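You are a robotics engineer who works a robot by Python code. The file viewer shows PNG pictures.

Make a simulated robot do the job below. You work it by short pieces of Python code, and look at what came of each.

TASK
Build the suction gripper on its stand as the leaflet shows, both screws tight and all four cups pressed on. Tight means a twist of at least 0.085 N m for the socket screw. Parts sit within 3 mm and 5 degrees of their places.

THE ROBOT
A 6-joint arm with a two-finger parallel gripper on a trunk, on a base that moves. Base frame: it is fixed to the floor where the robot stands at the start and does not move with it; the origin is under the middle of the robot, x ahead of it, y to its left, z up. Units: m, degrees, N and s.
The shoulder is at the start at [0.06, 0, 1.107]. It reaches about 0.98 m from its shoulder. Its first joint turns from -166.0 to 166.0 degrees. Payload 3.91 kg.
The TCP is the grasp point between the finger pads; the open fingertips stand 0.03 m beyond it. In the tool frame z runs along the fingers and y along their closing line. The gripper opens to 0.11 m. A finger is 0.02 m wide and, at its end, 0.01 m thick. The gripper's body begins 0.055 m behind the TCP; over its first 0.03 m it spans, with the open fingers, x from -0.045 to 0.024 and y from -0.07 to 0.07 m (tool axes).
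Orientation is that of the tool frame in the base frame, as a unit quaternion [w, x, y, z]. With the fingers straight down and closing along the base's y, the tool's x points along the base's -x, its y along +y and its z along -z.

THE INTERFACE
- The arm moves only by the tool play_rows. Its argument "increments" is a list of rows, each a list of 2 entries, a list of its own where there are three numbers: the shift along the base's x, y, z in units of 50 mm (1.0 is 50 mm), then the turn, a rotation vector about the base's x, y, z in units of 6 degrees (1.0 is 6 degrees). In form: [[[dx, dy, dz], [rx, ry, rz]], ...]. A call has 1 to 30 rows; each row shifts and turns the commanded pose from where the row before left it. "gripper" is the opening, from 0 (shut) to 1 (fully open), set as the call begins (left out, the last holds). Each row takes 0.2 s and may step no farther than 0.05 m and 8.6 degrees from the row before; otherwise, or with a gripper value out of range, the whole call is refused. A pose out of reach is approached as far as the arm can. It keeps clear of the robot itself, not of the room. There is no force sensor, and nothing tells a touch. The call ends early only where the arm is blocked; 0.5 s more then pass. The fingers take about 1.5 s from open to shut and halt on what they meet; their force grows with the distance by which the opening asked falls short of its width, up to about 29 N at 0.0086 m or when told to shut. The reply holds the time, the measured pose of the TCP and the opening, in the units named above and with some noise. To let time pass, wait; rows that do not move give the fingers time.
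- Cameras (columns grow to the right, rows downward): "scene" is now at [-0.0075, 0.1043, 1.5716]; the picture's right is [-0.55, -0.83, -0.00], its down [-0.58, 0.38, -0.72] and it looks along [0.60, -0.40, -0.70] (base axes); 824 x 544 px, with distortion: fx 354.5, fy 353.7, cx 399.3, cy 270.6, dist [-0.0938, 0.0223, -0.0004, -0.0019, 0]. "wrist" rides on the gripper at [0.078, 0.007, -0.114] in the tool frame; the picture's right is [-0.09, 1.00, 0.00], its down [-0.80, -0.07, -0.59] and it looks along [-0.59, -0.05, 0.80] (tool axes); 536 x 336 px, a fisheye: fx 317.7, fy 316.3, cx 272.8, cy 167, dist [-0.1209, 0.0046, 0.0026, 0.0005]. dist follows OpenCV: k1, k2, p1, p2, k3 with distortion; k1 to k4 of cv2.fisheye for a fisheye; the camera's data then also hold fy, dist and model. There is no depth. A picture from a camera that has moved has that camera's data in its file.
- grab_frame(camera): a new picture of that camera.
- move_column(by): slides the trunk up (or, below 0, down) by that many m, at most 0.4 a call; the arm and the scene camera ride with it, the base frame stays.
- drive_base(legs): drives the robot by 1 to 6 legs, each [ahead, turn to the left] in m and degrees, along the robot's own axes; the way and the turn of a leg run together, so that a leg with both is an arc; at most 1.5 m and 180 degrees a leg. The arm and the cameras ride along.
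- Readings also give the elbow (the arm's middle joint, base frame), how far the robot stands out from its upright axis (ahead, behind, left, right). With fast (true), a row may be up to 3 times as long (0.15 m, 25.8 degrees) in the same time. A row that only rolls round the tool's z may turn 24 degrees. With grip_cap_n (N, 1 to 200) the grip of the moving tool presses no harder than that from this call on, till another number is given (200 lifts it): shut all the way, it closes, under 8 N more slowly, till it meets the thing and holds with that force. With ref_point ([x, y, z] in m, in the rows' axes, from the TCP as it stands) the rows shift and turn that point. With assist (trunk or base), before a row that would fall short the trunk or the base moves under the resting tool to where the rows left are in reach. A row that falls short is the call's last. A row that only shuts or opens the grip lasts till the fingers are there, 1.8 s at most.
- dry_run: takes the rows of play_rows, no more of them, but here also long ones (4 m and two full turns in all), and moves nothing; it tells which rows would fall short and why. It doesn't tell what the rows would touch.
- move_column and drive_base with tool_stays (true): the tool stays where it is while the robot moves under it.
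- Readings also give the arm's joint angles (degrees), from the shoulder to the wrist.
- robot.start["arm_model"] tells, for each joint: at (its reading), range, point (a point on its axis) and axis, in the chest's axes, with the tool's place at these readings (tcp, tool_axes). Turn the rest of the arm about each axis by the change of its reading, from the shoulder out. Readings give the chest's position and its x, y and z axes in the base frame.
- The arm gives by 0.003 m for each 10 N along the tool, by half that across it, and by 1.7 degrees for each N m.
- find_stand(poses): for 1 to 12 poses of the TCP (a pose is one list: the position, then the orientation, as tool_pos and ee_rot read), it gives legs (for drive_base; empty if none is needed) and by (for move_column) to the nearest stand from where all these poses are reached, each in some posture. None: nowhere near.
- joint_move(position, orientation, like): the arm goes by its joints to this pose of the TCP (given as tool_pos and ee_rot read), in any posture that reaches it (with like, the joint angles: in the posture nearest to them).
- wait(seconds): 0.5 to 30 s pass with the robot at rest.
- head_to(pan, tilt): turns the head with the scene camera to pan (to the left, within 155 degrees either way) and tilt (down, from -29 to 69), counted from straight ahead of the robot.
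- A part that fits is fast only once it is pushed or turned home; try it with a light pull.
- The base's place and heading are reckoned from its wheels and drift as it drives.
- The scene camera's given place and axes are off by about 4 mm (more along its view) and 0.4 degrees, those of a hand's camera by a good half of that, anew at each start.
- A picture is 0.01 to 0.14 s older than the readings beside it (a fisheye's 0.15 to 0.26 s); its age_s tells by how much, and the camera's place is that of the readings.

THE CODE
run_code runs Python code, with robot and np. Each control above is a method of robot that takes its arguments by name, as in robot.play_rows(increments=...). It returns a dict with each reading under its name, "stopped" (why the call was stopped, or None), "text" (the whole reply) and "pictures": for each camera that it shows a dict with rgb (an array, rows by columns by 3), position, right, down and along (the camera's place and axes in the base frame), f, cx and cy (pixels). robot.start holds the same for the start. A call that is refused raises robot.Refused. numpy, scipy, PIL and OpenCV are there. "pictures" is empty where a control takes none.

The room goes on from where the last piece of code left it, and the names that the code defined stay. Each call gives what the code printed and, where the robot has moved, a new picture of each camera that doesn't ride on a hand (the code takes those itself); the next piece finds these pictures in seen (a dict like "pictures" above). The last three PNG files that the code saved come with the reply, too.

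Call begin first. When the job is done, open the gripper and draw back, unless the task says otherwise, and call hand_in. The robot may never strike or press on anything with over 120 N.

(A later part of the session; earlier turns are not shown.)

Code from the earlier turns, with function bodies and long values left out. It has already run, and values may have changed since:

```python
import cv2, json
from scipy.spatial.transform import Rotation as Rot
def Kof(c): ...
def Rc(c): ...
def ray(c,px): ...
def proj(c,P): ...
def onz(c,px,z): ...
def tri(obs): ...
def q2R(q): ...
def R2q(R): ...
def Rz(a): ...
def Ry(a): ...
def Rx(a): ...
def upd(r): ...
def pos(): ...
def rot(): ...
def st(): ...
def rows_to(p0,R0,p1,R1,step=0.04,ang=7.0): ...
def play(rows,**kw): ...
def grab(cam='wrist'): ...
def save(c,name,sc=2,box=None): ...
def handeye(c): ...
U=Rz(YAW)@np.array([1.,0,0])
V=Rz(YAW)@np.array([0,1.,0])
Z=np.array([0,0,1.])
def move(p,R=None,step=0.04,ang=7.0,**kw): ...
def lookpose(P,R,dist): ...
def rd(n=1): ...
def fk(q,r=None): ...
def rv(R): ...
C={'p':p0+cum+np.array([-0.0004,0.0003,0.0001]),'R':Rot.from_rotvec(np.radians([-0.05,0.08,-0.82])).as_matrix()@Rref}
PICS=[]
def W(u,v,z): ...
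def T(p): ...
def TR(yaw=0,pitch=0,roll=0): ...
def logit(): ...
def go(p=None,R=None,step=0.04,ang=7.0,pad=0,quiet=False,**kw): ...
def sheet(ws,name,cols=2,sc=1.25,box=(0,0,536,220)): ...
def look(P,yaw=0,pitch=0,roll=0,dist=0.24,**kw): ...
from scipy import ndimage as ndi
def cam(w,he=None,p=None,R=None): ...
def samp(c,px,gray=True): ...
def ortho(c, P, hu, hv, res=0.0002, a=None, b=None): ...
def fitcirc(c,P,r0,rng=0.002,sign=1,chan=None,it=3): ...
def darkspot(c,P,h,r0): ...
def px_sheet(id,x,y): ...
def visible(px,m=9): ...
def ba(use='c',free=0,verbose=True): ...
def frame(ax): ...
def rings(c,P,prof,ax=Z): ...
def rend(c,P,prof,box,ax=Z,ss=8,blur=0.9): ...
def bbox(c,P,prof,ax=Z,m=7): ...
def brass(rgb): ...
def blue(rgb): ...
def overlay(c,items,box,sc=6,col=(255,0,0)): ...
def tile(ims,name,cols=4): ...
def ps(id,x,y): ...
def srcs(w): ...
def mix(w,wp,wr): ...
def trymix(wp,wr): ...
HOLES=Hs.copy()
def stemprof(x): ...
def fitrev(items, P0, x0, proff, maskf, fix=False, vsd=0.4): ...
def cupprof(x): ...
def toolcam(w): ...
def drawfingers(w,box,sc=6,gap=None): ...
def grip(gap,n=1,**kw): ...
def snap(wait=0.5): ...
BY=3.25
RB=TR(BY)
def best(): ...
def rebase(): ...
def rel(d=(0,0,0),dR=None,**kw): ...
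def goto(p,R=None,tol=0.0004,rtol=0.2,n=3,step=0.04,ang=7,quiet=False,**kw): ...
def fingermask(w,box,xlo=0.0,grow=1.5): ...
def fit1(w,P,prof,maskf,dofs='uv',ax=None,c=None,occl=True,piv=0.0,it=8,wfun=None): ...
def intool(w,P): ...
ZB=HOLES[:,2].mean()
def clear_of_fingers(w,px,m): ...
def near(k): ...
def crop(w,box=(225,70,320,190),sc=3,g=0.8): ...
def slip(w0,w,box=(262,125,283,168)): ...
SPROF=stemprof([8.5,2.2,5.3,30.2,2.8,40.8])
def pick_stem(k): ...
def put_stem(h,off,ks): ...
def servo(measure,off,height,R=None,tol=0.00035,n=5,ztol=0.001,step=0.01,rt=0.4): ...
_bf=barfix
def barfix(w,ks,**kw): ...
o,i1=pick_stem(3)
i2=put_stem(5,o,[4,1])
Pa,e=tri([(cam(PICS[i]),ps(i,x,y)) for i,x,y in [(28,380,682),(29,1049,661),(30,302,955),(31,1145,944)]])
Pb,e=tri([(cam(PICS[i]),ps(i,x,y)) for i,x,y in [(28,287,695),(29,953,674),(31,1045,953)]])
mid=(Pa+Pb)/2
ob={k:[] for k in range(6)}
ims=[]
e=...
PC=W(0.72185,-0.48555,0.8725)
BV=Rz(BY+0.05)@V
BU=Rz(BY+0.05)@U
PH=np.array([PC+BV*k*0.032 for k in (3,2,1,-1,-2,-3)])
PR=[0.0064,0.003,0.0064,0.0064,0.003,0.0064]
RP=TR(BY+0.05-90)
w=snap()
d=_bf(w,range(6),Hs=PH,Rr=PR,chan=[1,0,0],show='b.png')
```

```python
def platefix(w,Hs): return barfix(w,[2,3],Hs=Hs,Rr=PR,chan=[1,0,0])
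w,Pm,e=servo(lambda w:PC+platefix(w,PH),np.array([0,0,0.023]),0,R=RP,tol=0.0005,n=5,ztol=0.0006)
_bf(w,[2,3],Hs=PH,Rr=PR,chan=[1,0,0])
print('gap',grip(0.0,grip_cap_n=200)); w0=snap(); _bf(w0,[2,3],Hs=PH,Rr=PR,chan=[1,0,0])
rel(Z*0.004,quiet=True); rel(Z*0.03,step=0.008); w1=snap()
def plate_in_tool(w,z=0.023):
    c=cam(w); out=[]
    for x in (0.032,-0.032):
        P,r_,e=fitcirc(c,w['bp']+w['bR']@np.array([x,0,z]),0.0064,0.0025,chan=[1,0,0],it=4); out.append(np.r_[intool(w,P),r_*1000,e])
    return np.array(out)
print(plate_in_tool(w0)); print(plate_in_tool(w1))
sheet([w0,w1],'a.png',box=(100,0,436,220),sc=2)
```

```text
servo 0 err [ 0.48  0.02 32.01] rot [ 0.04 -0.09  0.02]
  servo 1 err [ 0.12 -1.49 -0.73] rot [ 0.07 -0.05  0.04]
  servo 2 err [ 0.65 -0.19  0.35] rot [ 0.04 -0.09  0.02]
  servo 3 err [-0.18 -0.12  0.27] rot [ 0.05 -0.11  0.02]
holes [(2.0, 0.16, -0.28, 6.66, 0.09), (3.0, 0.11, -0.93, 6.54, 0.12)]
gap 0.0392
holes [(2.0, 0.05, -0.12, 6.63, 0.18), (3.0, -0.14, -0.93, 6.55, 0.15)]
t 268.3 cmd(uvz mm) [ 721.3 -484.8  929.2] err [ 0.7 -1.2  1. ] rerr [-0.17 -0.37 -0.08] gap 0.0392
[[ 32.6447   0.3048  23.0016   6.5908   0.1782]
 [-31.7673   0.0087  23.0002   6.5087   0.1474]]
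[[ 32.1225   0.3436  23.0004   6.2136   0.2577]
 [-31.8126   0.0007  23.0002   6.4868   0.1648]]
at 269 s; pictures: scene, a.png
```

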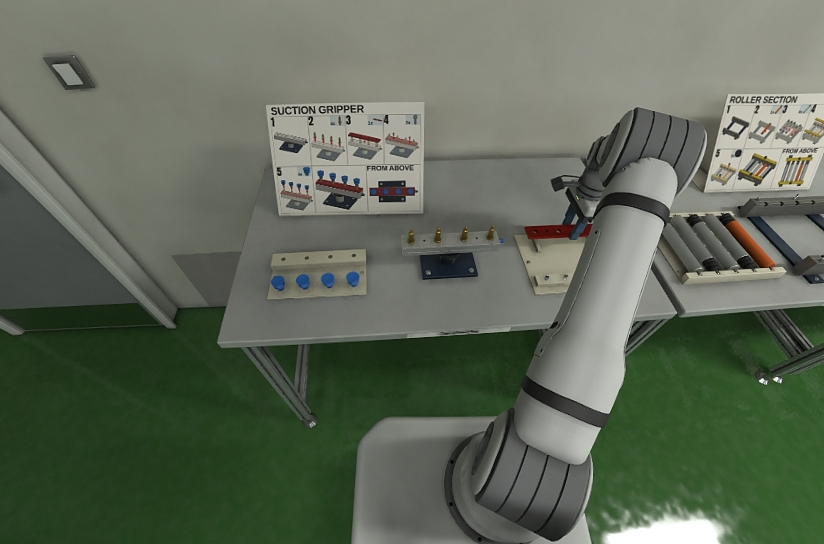

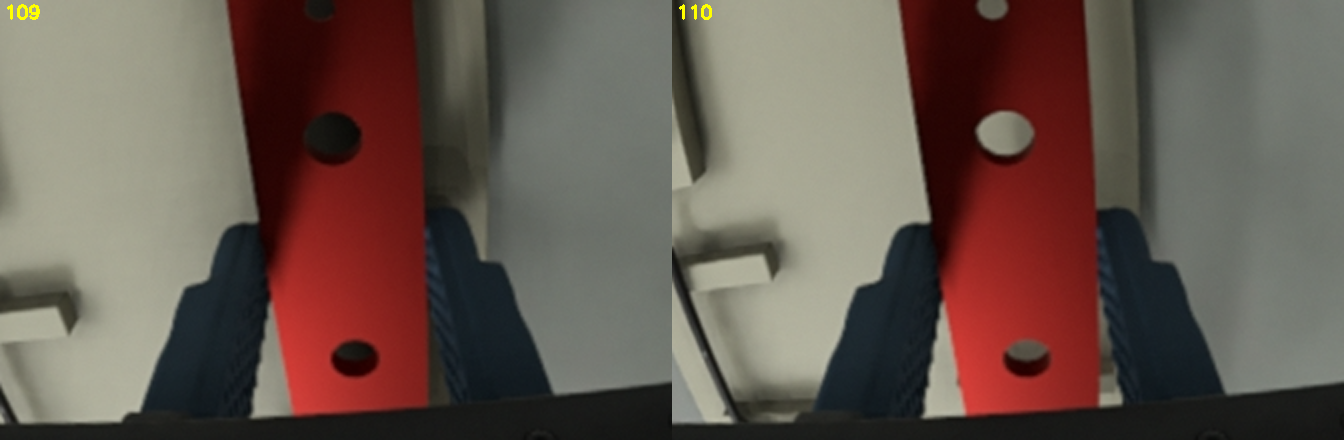

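```python
BC=HOLES.mean(0); bd=HOLES[0]-HOLES[5]; print('bar yaw',np.degrees(np.arctan2(-bd@U,bd@V)))
goto([PC[0],PC[1],1.035],RP,n=1,tol=0.005,step=0.02)
goto(BC+BU*0.05+Z*0.095,RP,n=2,step=0.025)
w=snap(); save(w,'a.png',2); print(plate_in_tool(w))
ims=[]
for h in (2,3):
    P,a,im,e=fit1(w,HOLES[h],SPROF,brass,occl=False); print(h,T(P-HOLES[h])*1000,intool(w,P),e); ims.append(im)
_bf(w,[1,4])
tile(ims,'b.png')
```

```text
bar yaw 3.194879171664287
t 270.4 at [ 722.3 -484.7 1036.1] err [0.4 0.8 1.1] [0.1  0.4  0.01] tries 1 cmd-off [-0.4  0.2 -1.1] gap 0.0392
t 274.1 at [ 713.2 -156.  1029.1] err [ 0.9 -0.2  0.4] [-0.09 -0.18  0.02] tries 2 cmd-off [-1.4  1.6  0.5] gap 0.0392
[[ 32.6564   0.2655  22.9999   6.5847   0.2308]
 [-31.988   -0.0159  22.9999   6.4045   0.2935]]
2 [0.3034 0.5619 0.    ] [ 32.7827 -50.7019  95.1652] 0.18000665307044983
3 [-1.1627  0.861   0.    ] [-31.0497 -52.3013  95.2412] 0.4127725660800934
holes []
Traceback (most recent call last):
  File "code35", line 9, in <module>
    _bf(w,[1,4])
    ~~~^^^^^^^^^
  File "code26", line 18, in barfix
    o=np.array(out); wt=1/(o[:,4]+0.1)**2; d=(o[:,1:3]*wt[:,None]).sum(0)/wt.sum()
                           ~^^^^^
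IndexError: too many indices for array: array is 1-dimensional, but 2 were indexed
at 275 s; pictures: scene, a.png
```

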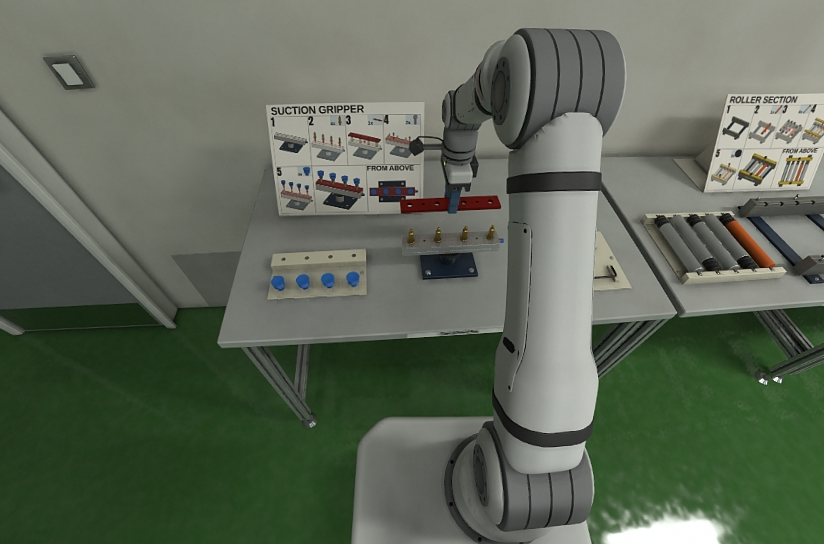

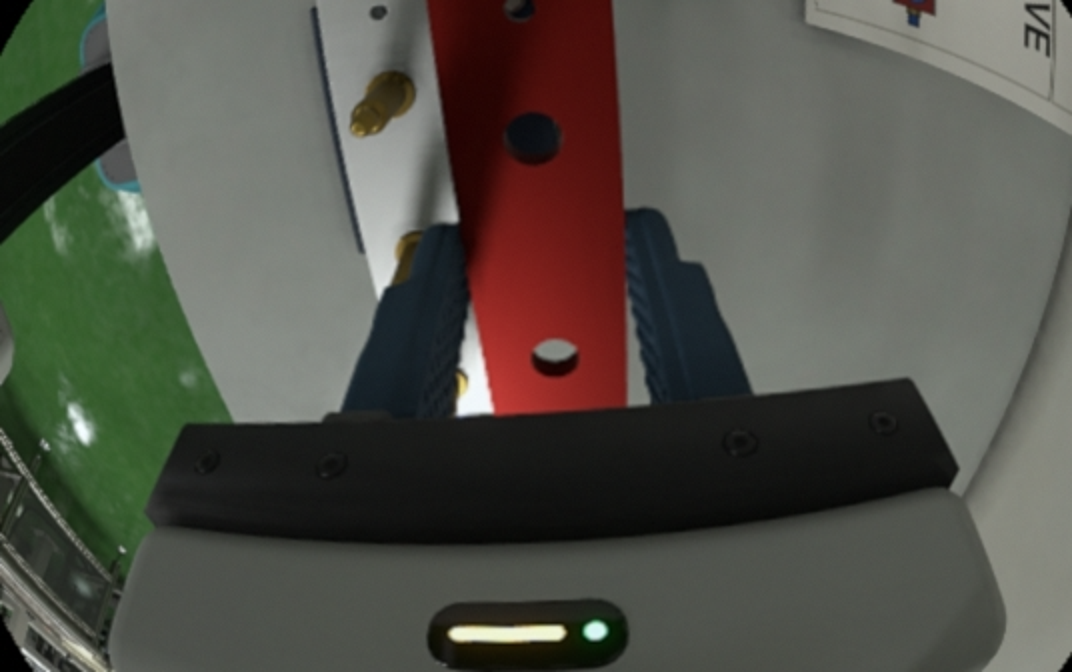

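```python
goto(BC+BU*0.10+Z*0.095,RP,n=1,step=0.025)
w=snap(); save(w,'a.png',2)
ims=[]; L=[]
for h in (2,3,5):
    P,a,im,e=fit1(w,HOLES[h],SPROF,brass,occl=False); print(h,T(P-HOLES[h])*1000,intool(w,P),e); ims.append(im)
c=cam(w)
for h in (1,4):
    P,r_,e=fitcirc(c,HOLES[h],0.0027); print(h,T(P-HOLES[h])*1000,intool(w,P),r_,e,proj(c,P))
tile(ims,'b.png')
```

```text
t 275.5 at [ 760.5 -152.6 1028.2] err [-1.7  0.3 -0.5] [-0.1  -0.03  0.01] tries 1 cmd-off [0.3 1.3 1. ] gap 0.0392
2 [-0.6043  0.8944  0.    ] [ 32.7543 -99.2606  94.6776] 0.1357153058052063
3 [-1.2067  0.3673  0.    ] [ -31.953  -100.0399   94.7856] 0.13382279872894287
5 [-2.011  -0.1205  0.    ] [ -96.7108 -100.9835   94.8932] 0.378816694021225
1 [-0.5181  0.5489  0.    ] [ 64.486  -99.1468  94.6239] 0.0028442218736755343 0.1823046672711995 [127.8958  21.8033]
4 [-0.6395  0.141   0.    ] [-64.3383 -99.5512  94.8421] 0.0026471151115596424 0.2861065650474872 [163.6128 164.0039]
at 276 s; pictures: scene, a.png, b.png
```

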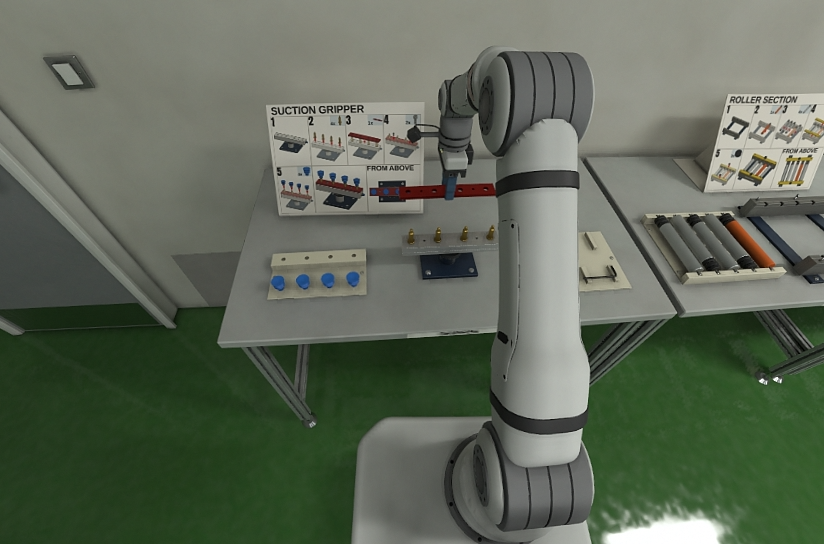

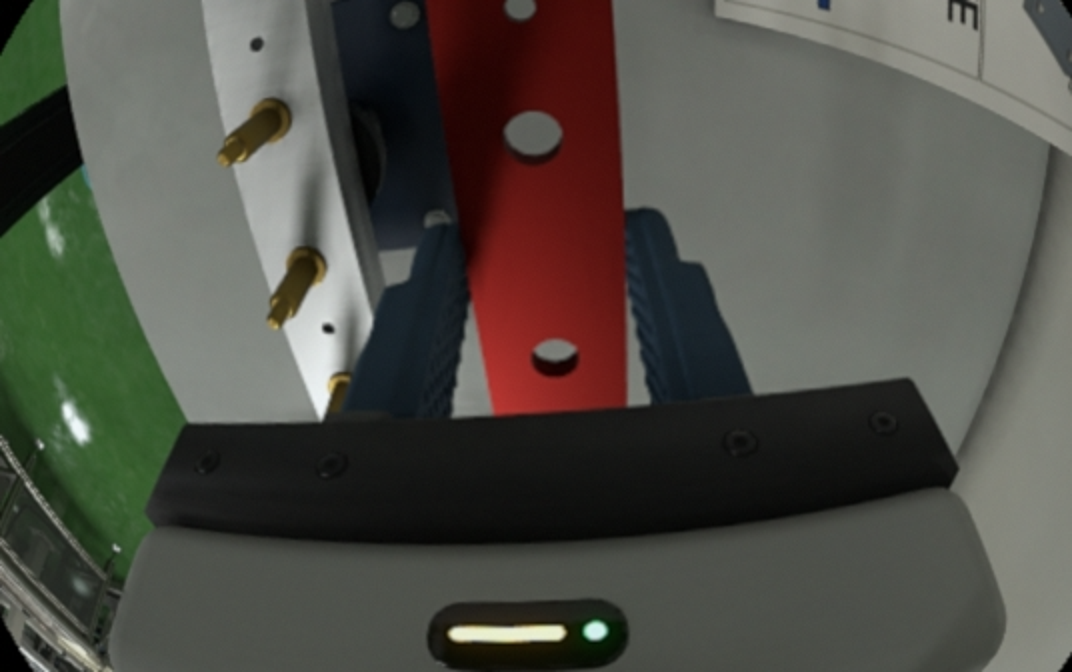

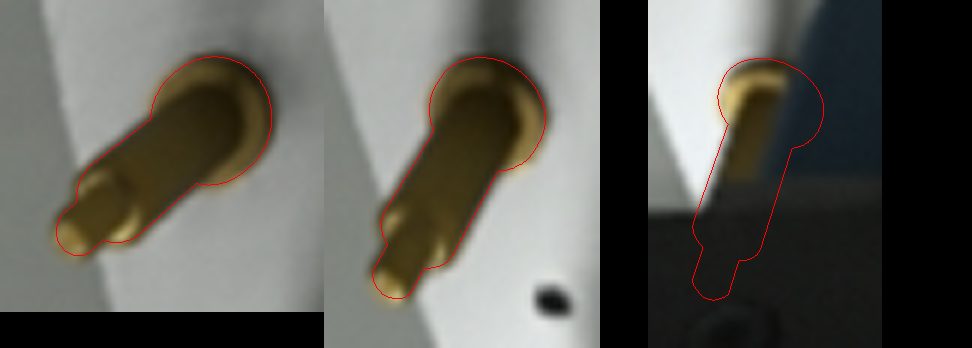

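```python
poff=np.array([0.00035,0.00013,0.023]); RP=TR(BY-0.05-90)
def PT(h): return BC+Z*(h+0.008)-RP@poff    # h: plate underside over bar top
goto(PT(0.055),RP,n=2,step=0.025)
goto(PT(0.045),RP,n=3,tol=0.0004); wa=snap()
goto(PT(0.034),RP,n=3,tol=0.0004,step=0.004); wb=snap()
def showplate(w):
    c=cam(w); box=(225,0,310,200)
    return overlay(c,[(HOLES[2],SPROF),(HOLES[3],SPROF)],box,4,(0,255,0))
print(plate_in_tool(wb))
tile([crop(wa,(225,0,310,200),4),showplate(wa),crop(wb,(225,0,310,200),4),showplate(wb)],'a.png')
```

```text
t 277.8 at [ 663.  -158.8 1019. ] err [ 0.7  0.3 -0.7] [-0.09  0.11  0.08] tries 2 cmd-off [-1.4  1.8 -0.1] gap 0.0392
t 279.5 at [ 662.2 -159.3 1009.6] err [-0.1 -0.2 -0.1] [ 0.21 -0.08 -0.19] tries 3 cmd-off [-1.   2.3 -0.1] gap 0.0392
t 282.0 at [ 661.9 -158.9  998.3] err [-0.4  0.2 -0.4] [-0.07 -0.08  0.09] tries 3 cmd-off [-0.6  0.5 -1.2] gap 0.0392
[[ 32.6934   0.286   22.9997   6.6506   0.3317]
 [-31.7713   0.0476  22.9999   6.496    0.2731]]
at 283 s; pictures: scene, a.png
```

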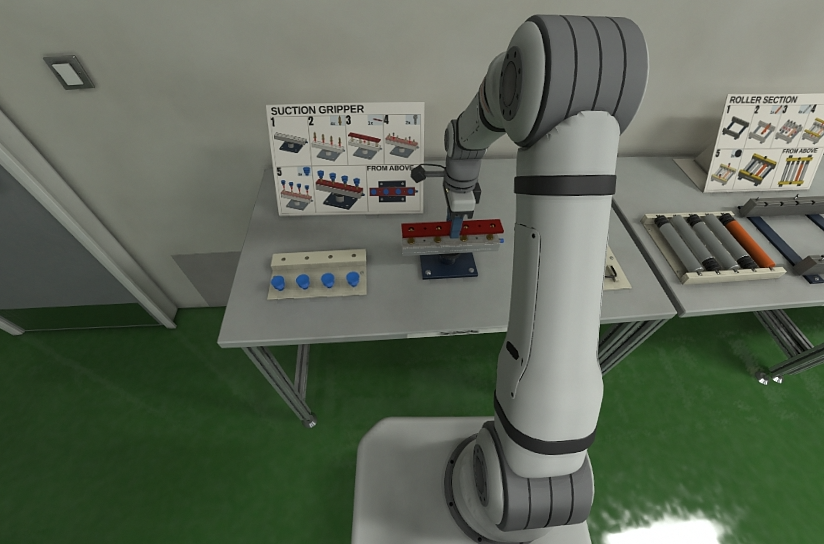

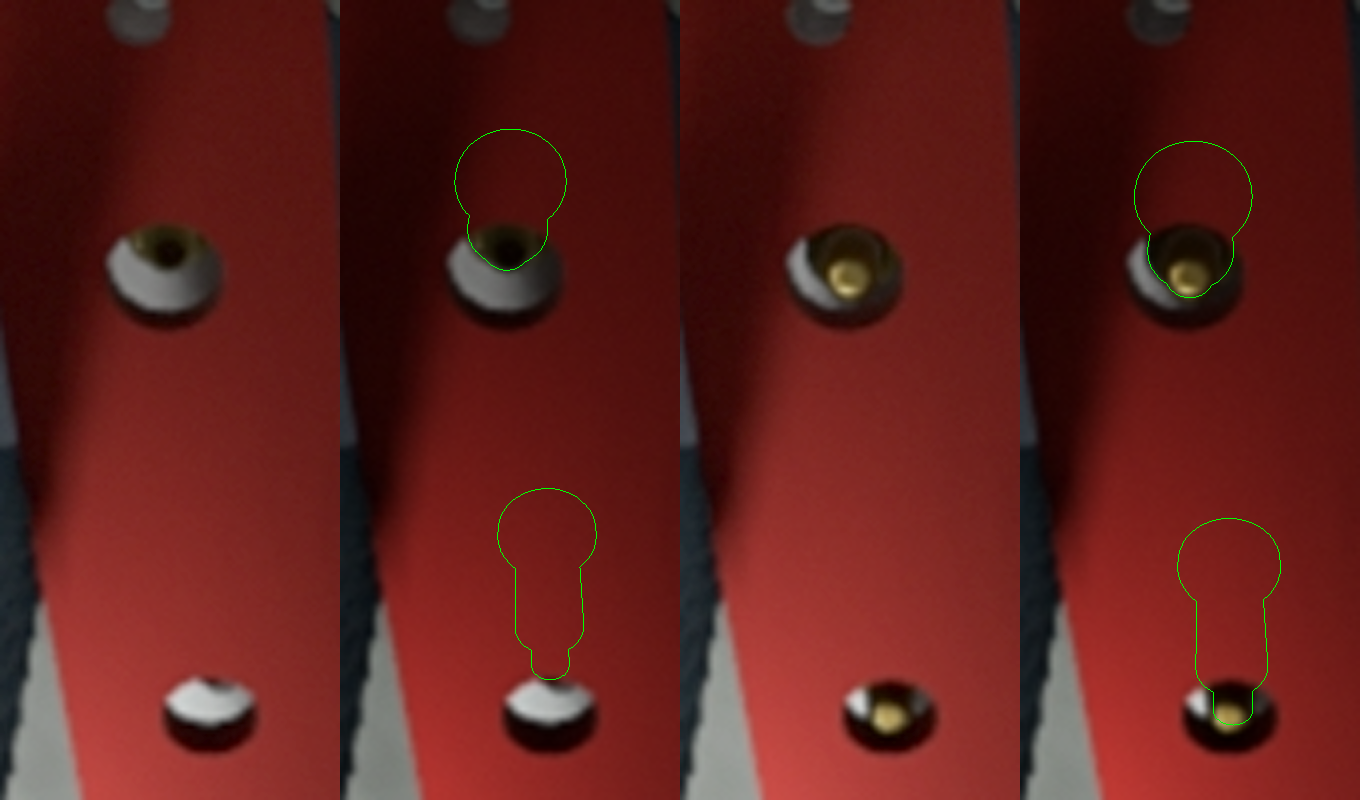

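```python
ims=[]; z0=(C['p']-best()[0])[2]
for h in (0.031,0.028,0.025,0.022,0.019):
    e=best()[0]-PT(h); t=T(e); rel(-W(t[0]*0.5,t[1]*0.5,t[2]),quiet=True); w=snap()
    lag=(C['p']-w['bp'])[2]-z0; pt=plate_in_tool(w)
    print(h,np.round(T(w['bp']-PT(0))*1000,1),np.round(T(rv(w['bR']@RP.T)),2),'lag',round(lag*1000,1),pt[:,:2].ravel()); ims.append(crop(w,(225,0,310,200),3))
    if lag<-0.002: break
tile(ims,'a.png',5)
```

```text
0.031 [ 0.   0.3 31. ] [-0.08 -0.07  0.08] lag -0.0 [ 32.6799   0.2837 -31.7396   0.0417]
0.028 [-0.2  0.4 27.6] [-0.07 -0.07  0.09] lag 0.3 [ 32.6326   0.3378 -31.843    0.0473]
0.025 [-0.5  0.2 24.2] [-0.07 -0.01  0.08] lag 1.0 [ 32.5376   0.2555 -31.6318   0.0492]
0.022 [-0.3  0.  22.6] [-0.06 -0.08  0.13] lag 0.4 [ 32.6639   0.4281 -31.9521   0.0786]
0.019 [-0.4 -0.9 19.5] [-0.07 -0.02  0.16] lag -0.2 [ 32.9174  -1.0942 -32.1093   0.0862]
at 288 s; pictures: scene, a.png
```

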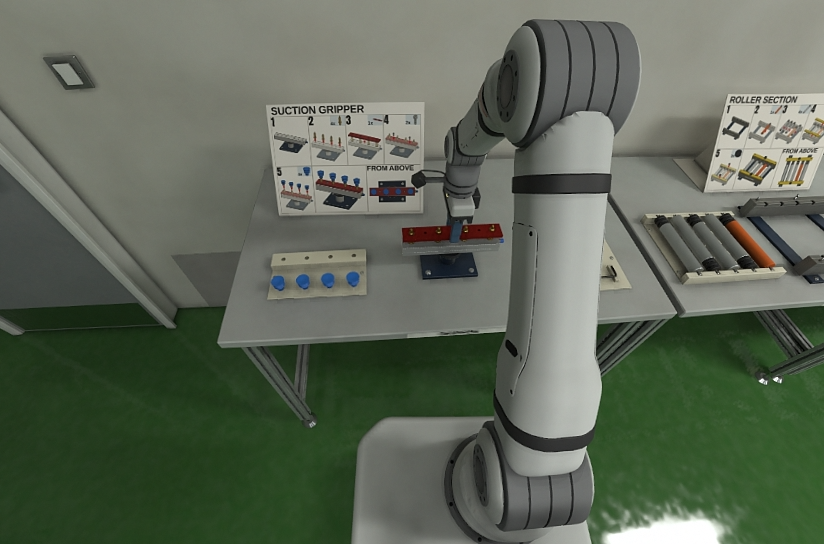

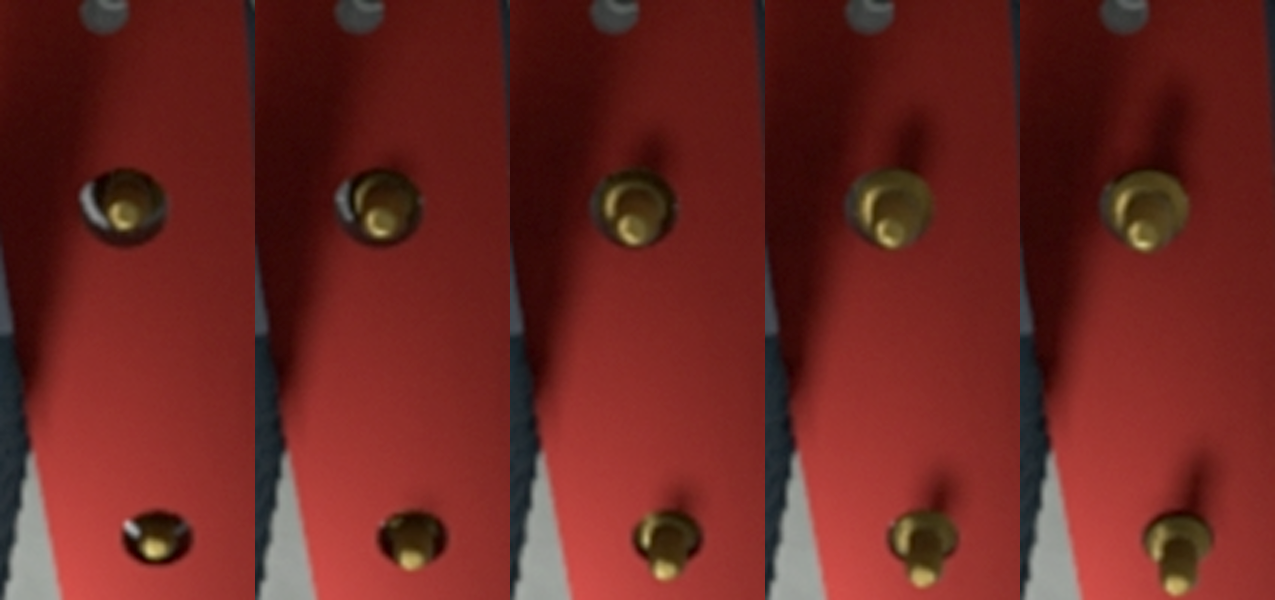

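```python
ims=[]
for h in (0.014,0.009,0.005,0.003,0.0015,0.0,-0.0015):
    e=best()[0]-PT(0); t=T(e); zc=(C['p']-PT(0))[2]-z0
    rel(-W(t[0]*0.4,t[1]*0.4,zc-h),quiet=True); w=snap()
    lag=(C['p']-w['bp'])[2]-z0
    print(h,np.round(T(w['bp']-PT(0))*1000,1),np.round(T(rv(w['bR']@RP.T)),2),'lag',round(lag*1000,1),w['gap']); ims.append(crop(w,(215,0,320,200),3))
    if lag<-0.0022: break
tile(ims[-4:],'a.png',4)
```

```text
0.014 [ 0.2 -0.8 13.6] [-0.07 -0.08  0.14] lag 0.4 0.0392
0.009 [-0.3  0.4  9.6] [-0.07 -0.08  0.15] lag -0.6 0.0392
0.005 [-0.5  0.2  5.5] [-0.08 -0.01  0.14] lag -0.5 0.0392
0.003 [-0.1  0.2  3.2] [-0.06 -0.02  0.15] lag -0.2 0.0392
0.0015 [0.7 0.4 3.4] [ 0.01 -0.15  0.1 ] lag -1.9 0.0392
0.0 [ 0.5 -0.5  2.7] [ 0.02 -0.08  0.1 ] lag -2.7 0.0392
at 294 s; pictures: scene, a.png
```

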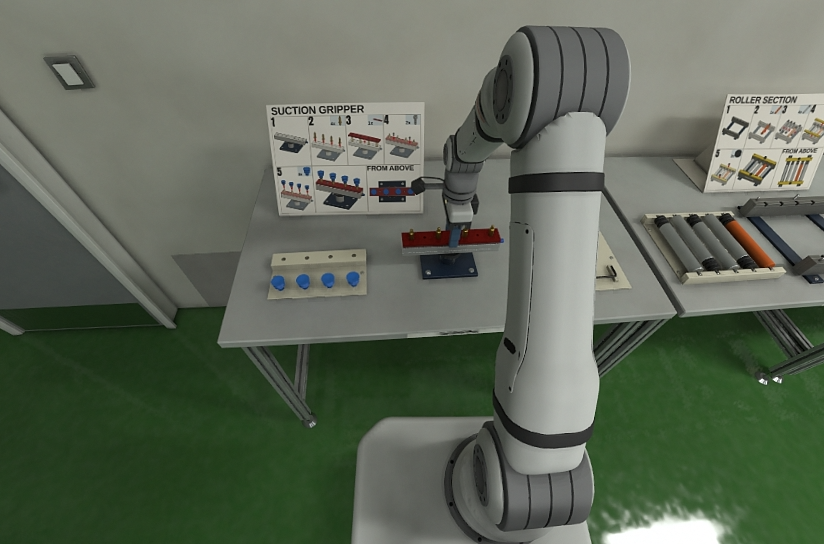

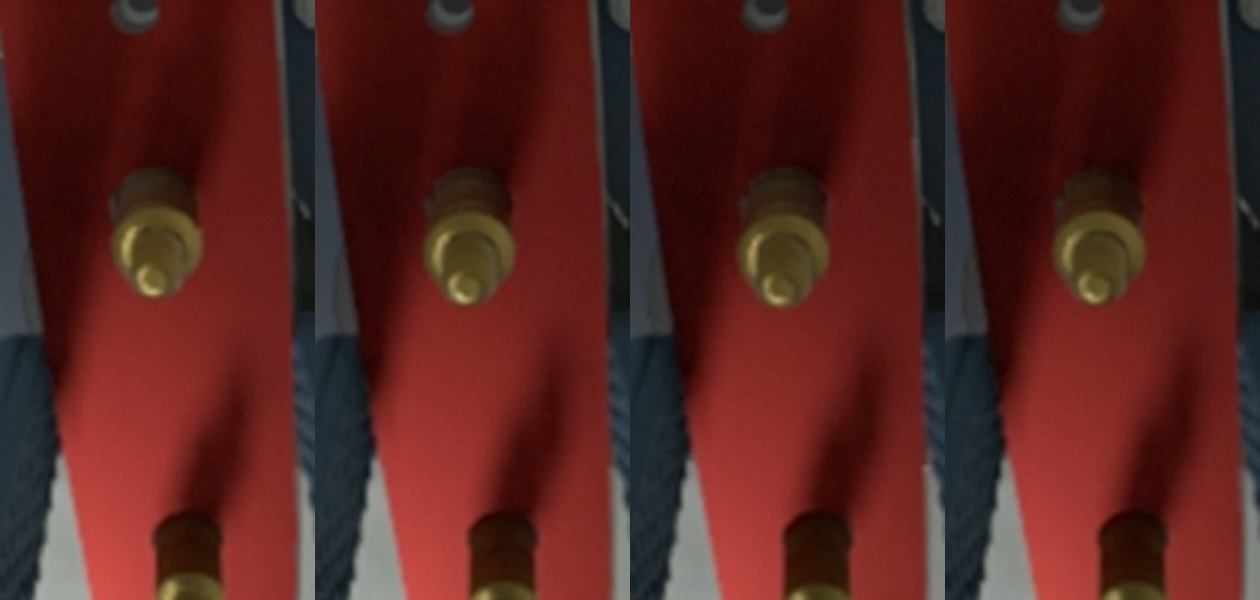

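```python
rel(Z*0.002,quiet=True); print(grip(0.065)); rel(Z*0.07,step=0.015); grip(0.11)
ws=[]
goto(BC+Z*0.12,RB,n=1,tol=0.005)
for P,yaw,pitch,roll,dist in [(BC+Z*0.012+BV*0.06,BY,0,0,0.235),(BC+Z*0.012-BV*0.06,BY,0,0,0.235),(BC+Z*0.012,BY,22,0,0.26),(BC+Z*0.005,BY,-40,0,0.26),(BC+Z*0.005+BV*0.05,BY,-55,0,0.23),(BC+Z*0.005-BV*0.05,BY,-55,0,0.23)]:
    R=TR(yaw,pitch,roll); p=lookpose(P,R,dist); print(T(p), robot.dry_run(increments=rows_to(C['p'],C['R'],p,R))['text'])
    ws.append(look(P,yaw,pitch,roll,dist,quiet=True))
sheet(ws,'a.png'); tile([crop(w,(130,40,430,160),4) for w in ws[-2:]],'b.png',1)
```

```text
0.0656
t 296.5 cmd(uvz mm) [ 662.  -158.2 1035.5] err [-1.9 -1.   1.6] rerr [-0.26 -0.2   0.32] gap 0.0656
t 300.5 at [ 663.4 -160.7 1055.1] err [ 0.9 -2.1  1.4] [ 0.11  0.03 -0.03] tries 1 cmd-off [-0.9  2.  -1.2] gap 0.1099
[ 0.6439 -0.0977  1.0473] every row is in reach
[ 0.6508 -0.2175  1.0473] every row is in reach
[ 0.6859 -0.1573  1.0705] every row is in reach
[ 0.5632 -0.1573  1.018 ] would fall short: row 8, 9 (row 8: the arm can't take that pose from this posture; short by 0.006 m and 3.0 degrees; another posture of the arm reaches the last pose; with assist the robot looks for a place from which the rows are in reach)
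[ 0.5725 -0.1078  0.9836] would fall short: row 1, 2, 3 (row 1: the arm can't take that pose from this posture; short by 0.019 m and 5.0 degrees; another posture of the arm reaches the last pose; with assist the robot looks for a place from which the rows are in reach)
[ 0.5783 -0.2076  0.9836] every row is in reach
at 311 s; pictures: scene, a.png, b.png
```

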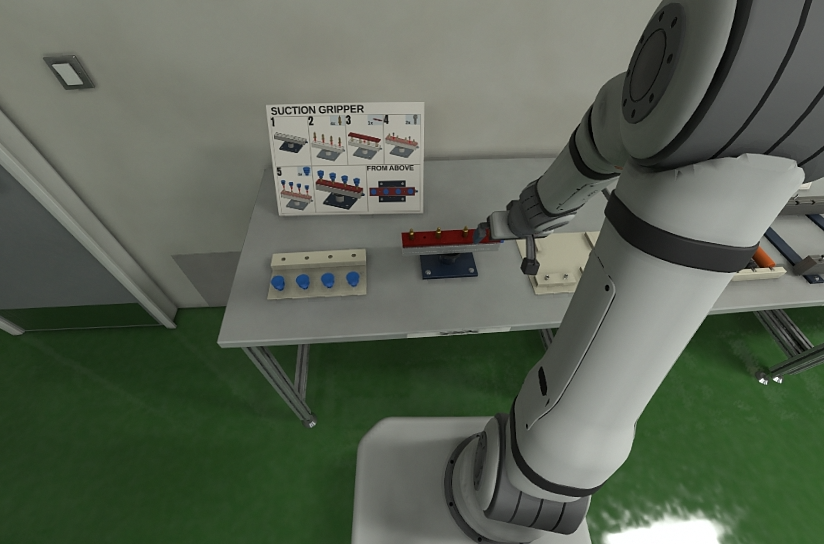

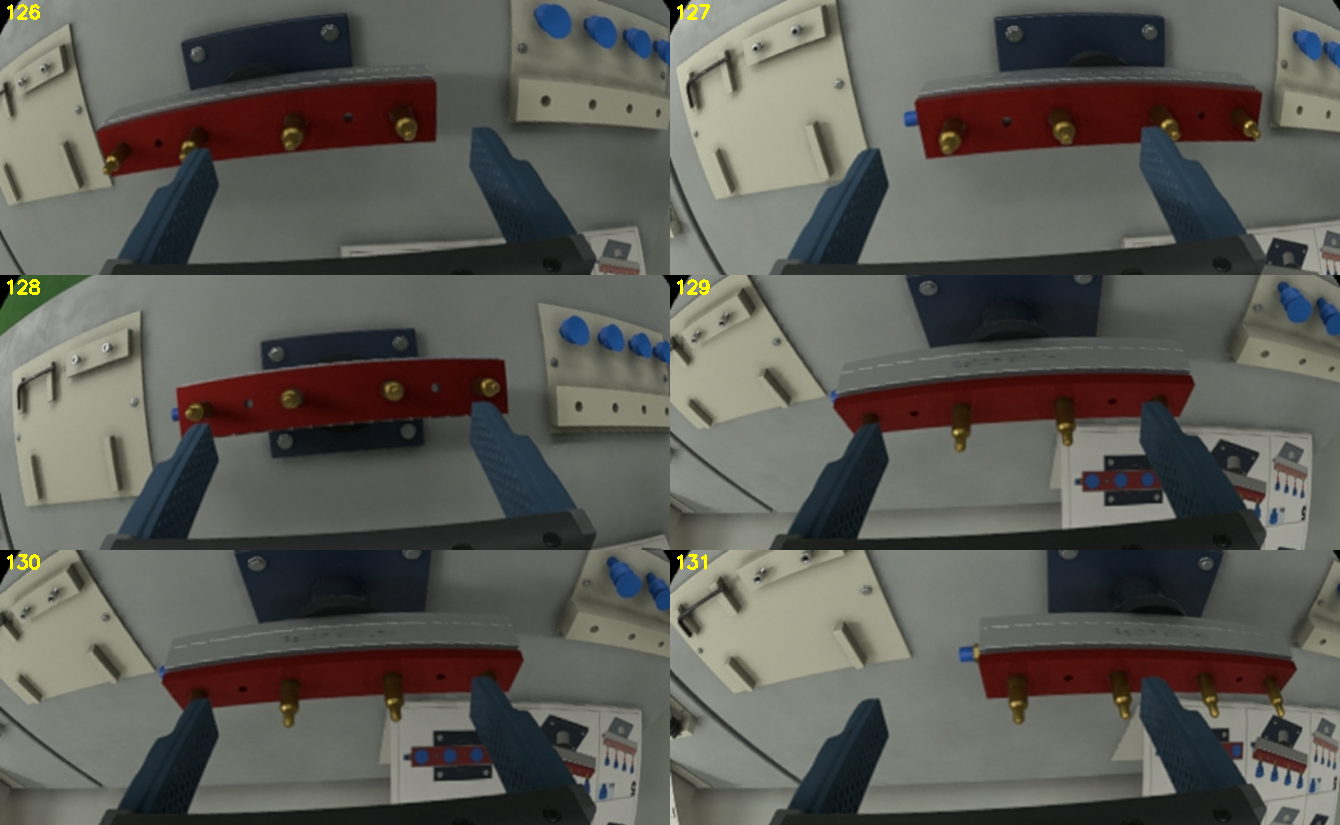

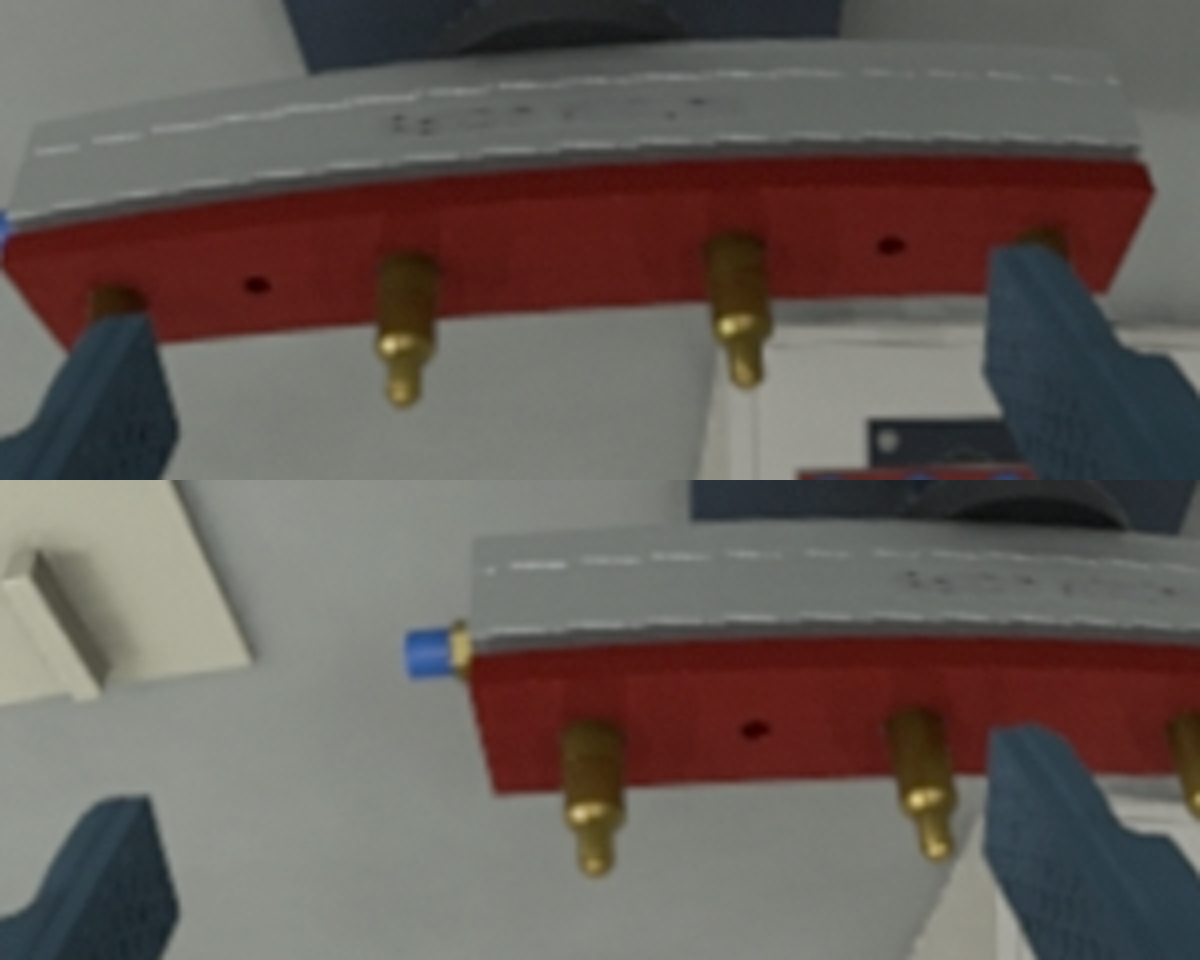

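```python
st(); bp,bR=best(); print(T(bp),T(C['p']),rv(bR@C['R'].T))
rebase()
p=bp+Z*0.06-U*0.0
print(robot.dry_run(increments=rows_to(C['p'],C['R'],p,C['R'])+rows_to(p,C['R'],W(0.62,-0.22,1.08),RB))['text'])
```

```text
t 311.0 pos [ 0.4842 -0.4251  1.0262] zaxis [ 0.489  -0.1463 -0.8599] yaw -14.52 gap 0.1099 q [12.1, 12.0, 0.0, 134.3, 62.6, 7.9, -76.8]
[ 0.5894 -0.2592  1.0264] [ 0.5783 -0.2076  0.9836] [ 7.5941 23.0464  0.3731]
every row is in reach
at 311 s; pictures: scene
```

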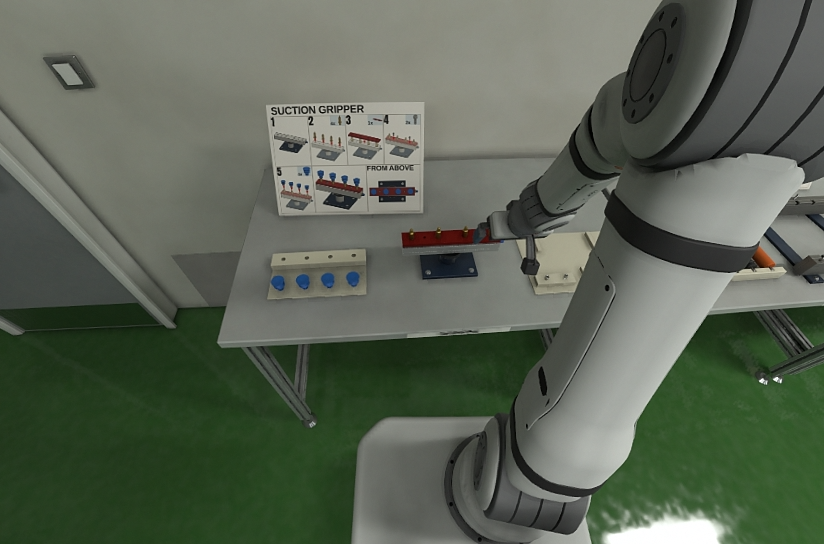

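```python
_go=go
def go(p=None,R=None,step=0.04,ang=7.0,chk=True,**kw):
    p=C['p'] if p is None else np.array(p,float); R=C['R'] if R is None else R
    if np.linalg.norm(p-C['p'])>0.03 or np.linalg.norm(rv(R@C['R'].T))>5:
        rows=rows_to(C['p'],C['R'],p,R,0.045,8)
        if len(rows)<=30:
            t=robot.dry_run(increments=rows)['text']
            if 'every row is in reach' not in t: raise RuntimeError(t)
    r=_go(p,R,step=step,ang=ang,**kw)
    if chk and (np.linalg.norm(pos()-C['p'])>0.012 or np.linalg.norm(rv(rot()@C['R'].T))>3): raise RuntimeError('off course\n'+r['text'])
    return r
rel(Z*0.06); go(W(0.62,-0.22,1.08),RB); st()
def darkspot_ch(c,P,h,r0,ch=0):
    im=ortho(c,P,h,h,0.0004).astype(np.float32)[...,ch]; s=r0/0.0004/1.5
    L=ndi.gaussian_laplace(im,s); i,j=np.unravel_index(L.argmax(),L.shape)
    return P+U*(h-i*0.0004)+V*(h-j*0.0004)
ZP=ZB+0.011
ims=[]
for k in (1,4):
    ob=[]
    for i in range(126,132):
        c=cam(PICS[i]); P=HOLES[k]+Z*0.011
        if visible(proj(c,P),5):
            P,r_,e=fitcirc(c,P,0.003,0.002,chan=[1,-1,0],it=4); ob.append((c,proj(c,P))); print(i,k,np.round(T(P-HOLES[k])*1000,2),round(r_*1000,2),round(e,2))
            t=ortho(c,P,0.008,0.008,0.0001); t=np.clip(t*1.8,0,255).astype(np.uint8); cv2.circle(t,(80,80),int(r_/0.0001),(0,255,0),1); ims.append(t)
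    P,e=tri(ob); print(k,T(P-HOLES[k])*1000,e)
tile(ims,'a.png',6)
SC=[]
for pts in ([(24,380,118),(25,1050,116),(26,555,386),(27,1181,393)],[(24,288,132),(25,959,124),(26,484,389),(27,1102,399)]):
    P,e=tri([(cam(PICS[i]),ps(i,x,y)) for i,x,y in pts]); print(T(P)*1000,e); SC.append(P)
P,e=tri([(cam(PICS[i]),ps(i,x,y)) for i,x,y in [(24,244,108),(25,912,106),(26,440,364),(27,1056,378)]]); print('block',T(P)*1000,e)
```

```text
t 311.8 cmd(uvz mm) [ 589.4 -259.2 1086.4] err [-0.7 -0.6 -0.6] rerr [ 0.01  0.04 -0.12] gap 0.1099
t 313.7 cmd(uvz mm) [ 620. -220. 1080.] err [-3.   0.1  3.1] rerr [ 0.1  -0.56  0.11] gap 0.1099
t 313.7 pos [ 0.5223 -0.3953  1.0831] zaxis [ 0.0099 -0.0012 -0.9999] yaw -14.14 gap 0.1099 q [3.9, 18.4, 0.0, 107.8, 0.2, 53.5, -7.9]
126 1 [-0.11 -0.77 11.  ] 2.88 0.26
127 1 [ 0.35  0.37 11.  ] 3.04 0.36
128 1 [ 0.08 -0.27 11.  ] 2.98 0.25
129 1 [ 1.24  0.52 11.  ] 2.95 0.35
130 1 [-0.26  0.29 11.  ] 2.53 0.44
131 1 [ 0.77  0.83 11.  ] 3.17 0.52
1 [-0.1883 -0.1584 11.6252] [array([0.8, 0.2]), array([-0.1, -0.3]), array([ 0.3, -0.3]), array([-0.3, -0.4]), array([-0.4,  0.7]), array([-0.2, -0.1])]
126 4 [-0.17 -0.46 11.  ] 2.7 0.34
127 4 [ 0.26  0.47 11.  ] 3.06 0.22
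128 4 [ 0.02  0.19 11.  ] 2.84 0.23
129 4 [ 0.92 -0.36 11.  ] 2.45 0.41
130 4 [ 0.47  0.01 11.  ] 2.24 0.34
131 4 [ 0.51  0.1  11.  ] 2.74 0.45
4 [-0.1614  0.1402 11.5594] [array([0.3, 0.2]), array([-0.5, -0.2]), array([-0.2, -0.2]), array([ 0.2, -0.2]), array([-0.1,  0.1]), array([0.2, 0.1])]
[ 591.8069 -397.2814  872.8169] [array([0.3, 0.5]), array([ 0.7, -1. ]), array([0.6, 1.2]), array([-1.5, -0.5])]
[ 594.8663 -447.9123  872.5633] [array([ 0.6, -0.5]), array([0.4, 0.7]), array([-0.2, -0.2]), array([-0.7, -0. ])]
block [ 581.4561 -473.2189  864.0937] [array([-0. ,  1.4]), array([-0.9, -0.4]), array([ 2. , -0.6]), array([-1. , -0.1])]
at 314 s; pictures: scene, a.png
```

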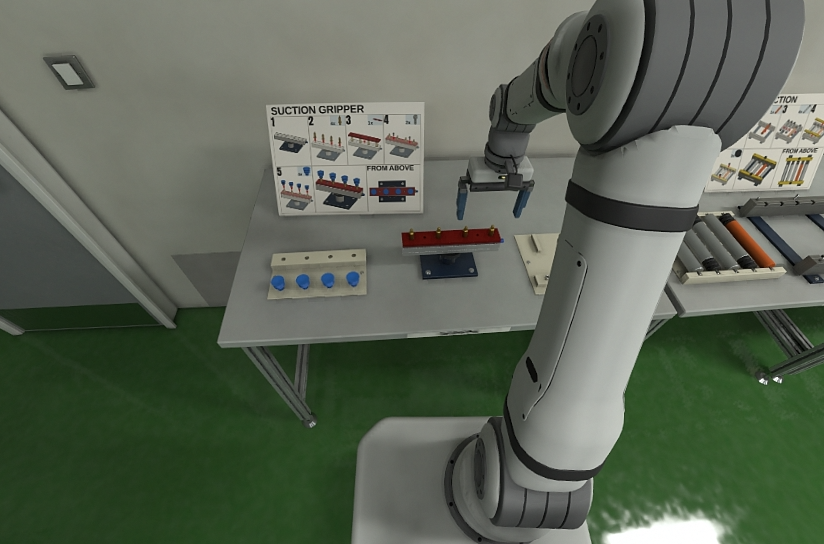

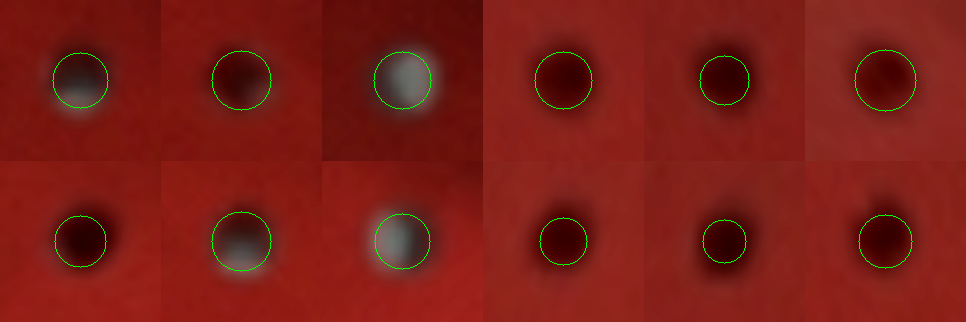

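```python
go(W(0.60,-0.42,1.05),RB)
ws=[]; SM=(SC[0]+SC[1])/2
for P,yaw,pitch,roll,dist in [(SC[0],BY,0,0,0.18),(SC[1],BY,0,0,0.18),(SM,BY,22,0,0.19),(SM,BY,-38,0,0.20),(SM,BY-60,0,0,0.19),(SM,BY+60,0,0,0.20)]:
    R=TR(yaw,pitch,roll); p=lookpose(P,R,dist); print('tip z',(p+R@[0.01,0,0.03])[2],(p+R@[-0.01,0,0.03])[2])
    ws.append(look(P,yaw,pitch,roll,dist,quiet=True))
SW=ws
def around(w,P,h=22,sc=7,g=0.8):
    x,y=np.round(proj(cam(w),P)).astype(int); return crop(w,(x-h,max(0,y-h),x+h,y+h),sc,g)
tile([around(w,P-Z*0.003,20,7) for P in SC for w in ws],'a.png',6)
```

```text
t 315.4 cmd(uvz mm) [ 600. -420. 1050.] err [-0.1 -1.2 -0.6] rerr [ 0.22 -0.54  0.11] gap 0.1099
tip z 0.8939784611350802 0.8939784611350802
tip z 0.8937248656467783 0.8937248656467783
tip z 0.9035144618155192 0.896034379763473
tip z 0.8969495352222101 0.9092429609991738
tip z 0.903027304476631 0.903027304476631
tip z 0.9122029455623327 0.9122029455623327
at 332 s; pictures: scene, a.png
```

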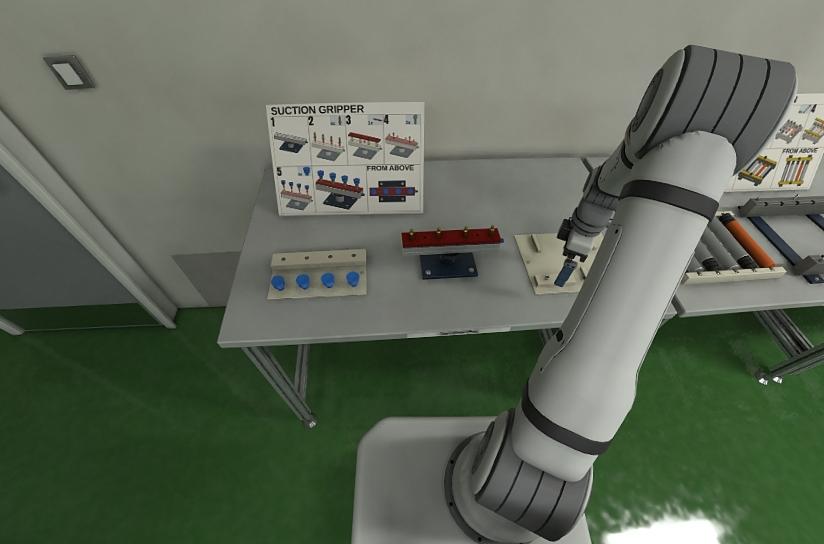

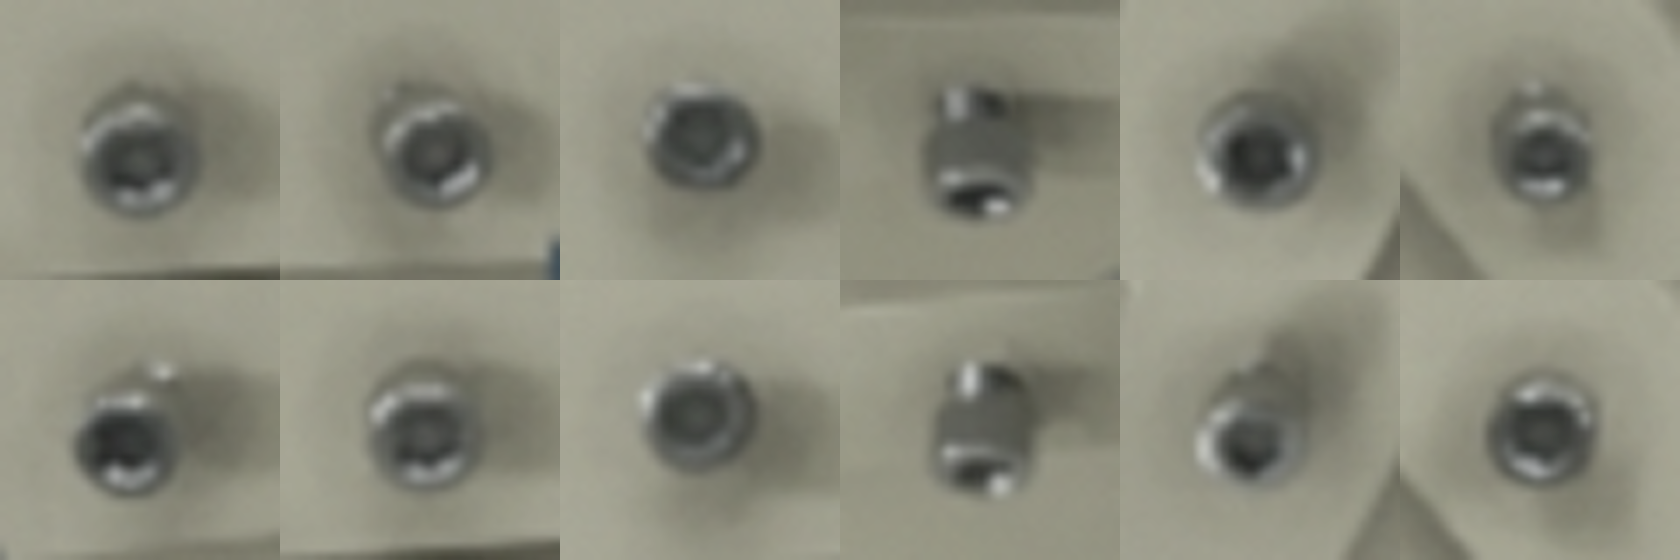

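```python
def from_around(w,P,x,y,h=20,sc=7):
    cx,cy=np.round(proj(cam(w),P)).astype(int); return np.array([cx-h+(x+0.5)/sc-0.5,cy-h+(y+0.5)/sc-0.5])
pk=[[(139,162),(435-280,152),(702-560,137),(977-840,197),(1256-1120,158),(1546-1400,160)],[(127,448-280),(425-280,440-280),(696-560,416-280),(983-840,472-280),(1249-1120,446-280),(1542-1400,433-280)]]
SC2=[]
for P,pts in zip(SC,pk):
    Q,e=tri([(cam(w),from_around(w,P-Z*0.003,*p_)) for w,p_ in zip(SW,pts)]); print(T(Q)*1000,e); SC2.append(Q)
SCPROF=[(-10.5,2.5),(-5,2.5),(-5,4.25),(-0.4,4.25),(0,3.9)]
ims=[]
for P in SC2:
    for w in SW:
        x,y=np.round(proj(cam(w),P-Z*0.003)).astype(int); ims.append(overlay(cam(w),[(P,SCPROF)],(x-18,y-18,x+18,y+18),7))
tile(ims,'a.png',6)
sheet(SW,'b.png')
```

```text
[ 591.1016 -397.8588  875.1569] [array([-0.1, -0. ]), array([0.2, 1.2]), array([-0.1, -0.5]), array([ 0.2, -0.9]), array([-0.1,  0.8]), array([0.4, 0.3])]
[ 593.998  -447.8031  875.2137] [array([-0.1, -0.4]), array([-0.1,  0.5]), array([-0.3, -0.2]), array([-0.3, -0.6]), array([0.2, 0.4]), array([0.4, 0.9])]
at 332 s; pictures: a.png, b.png
```

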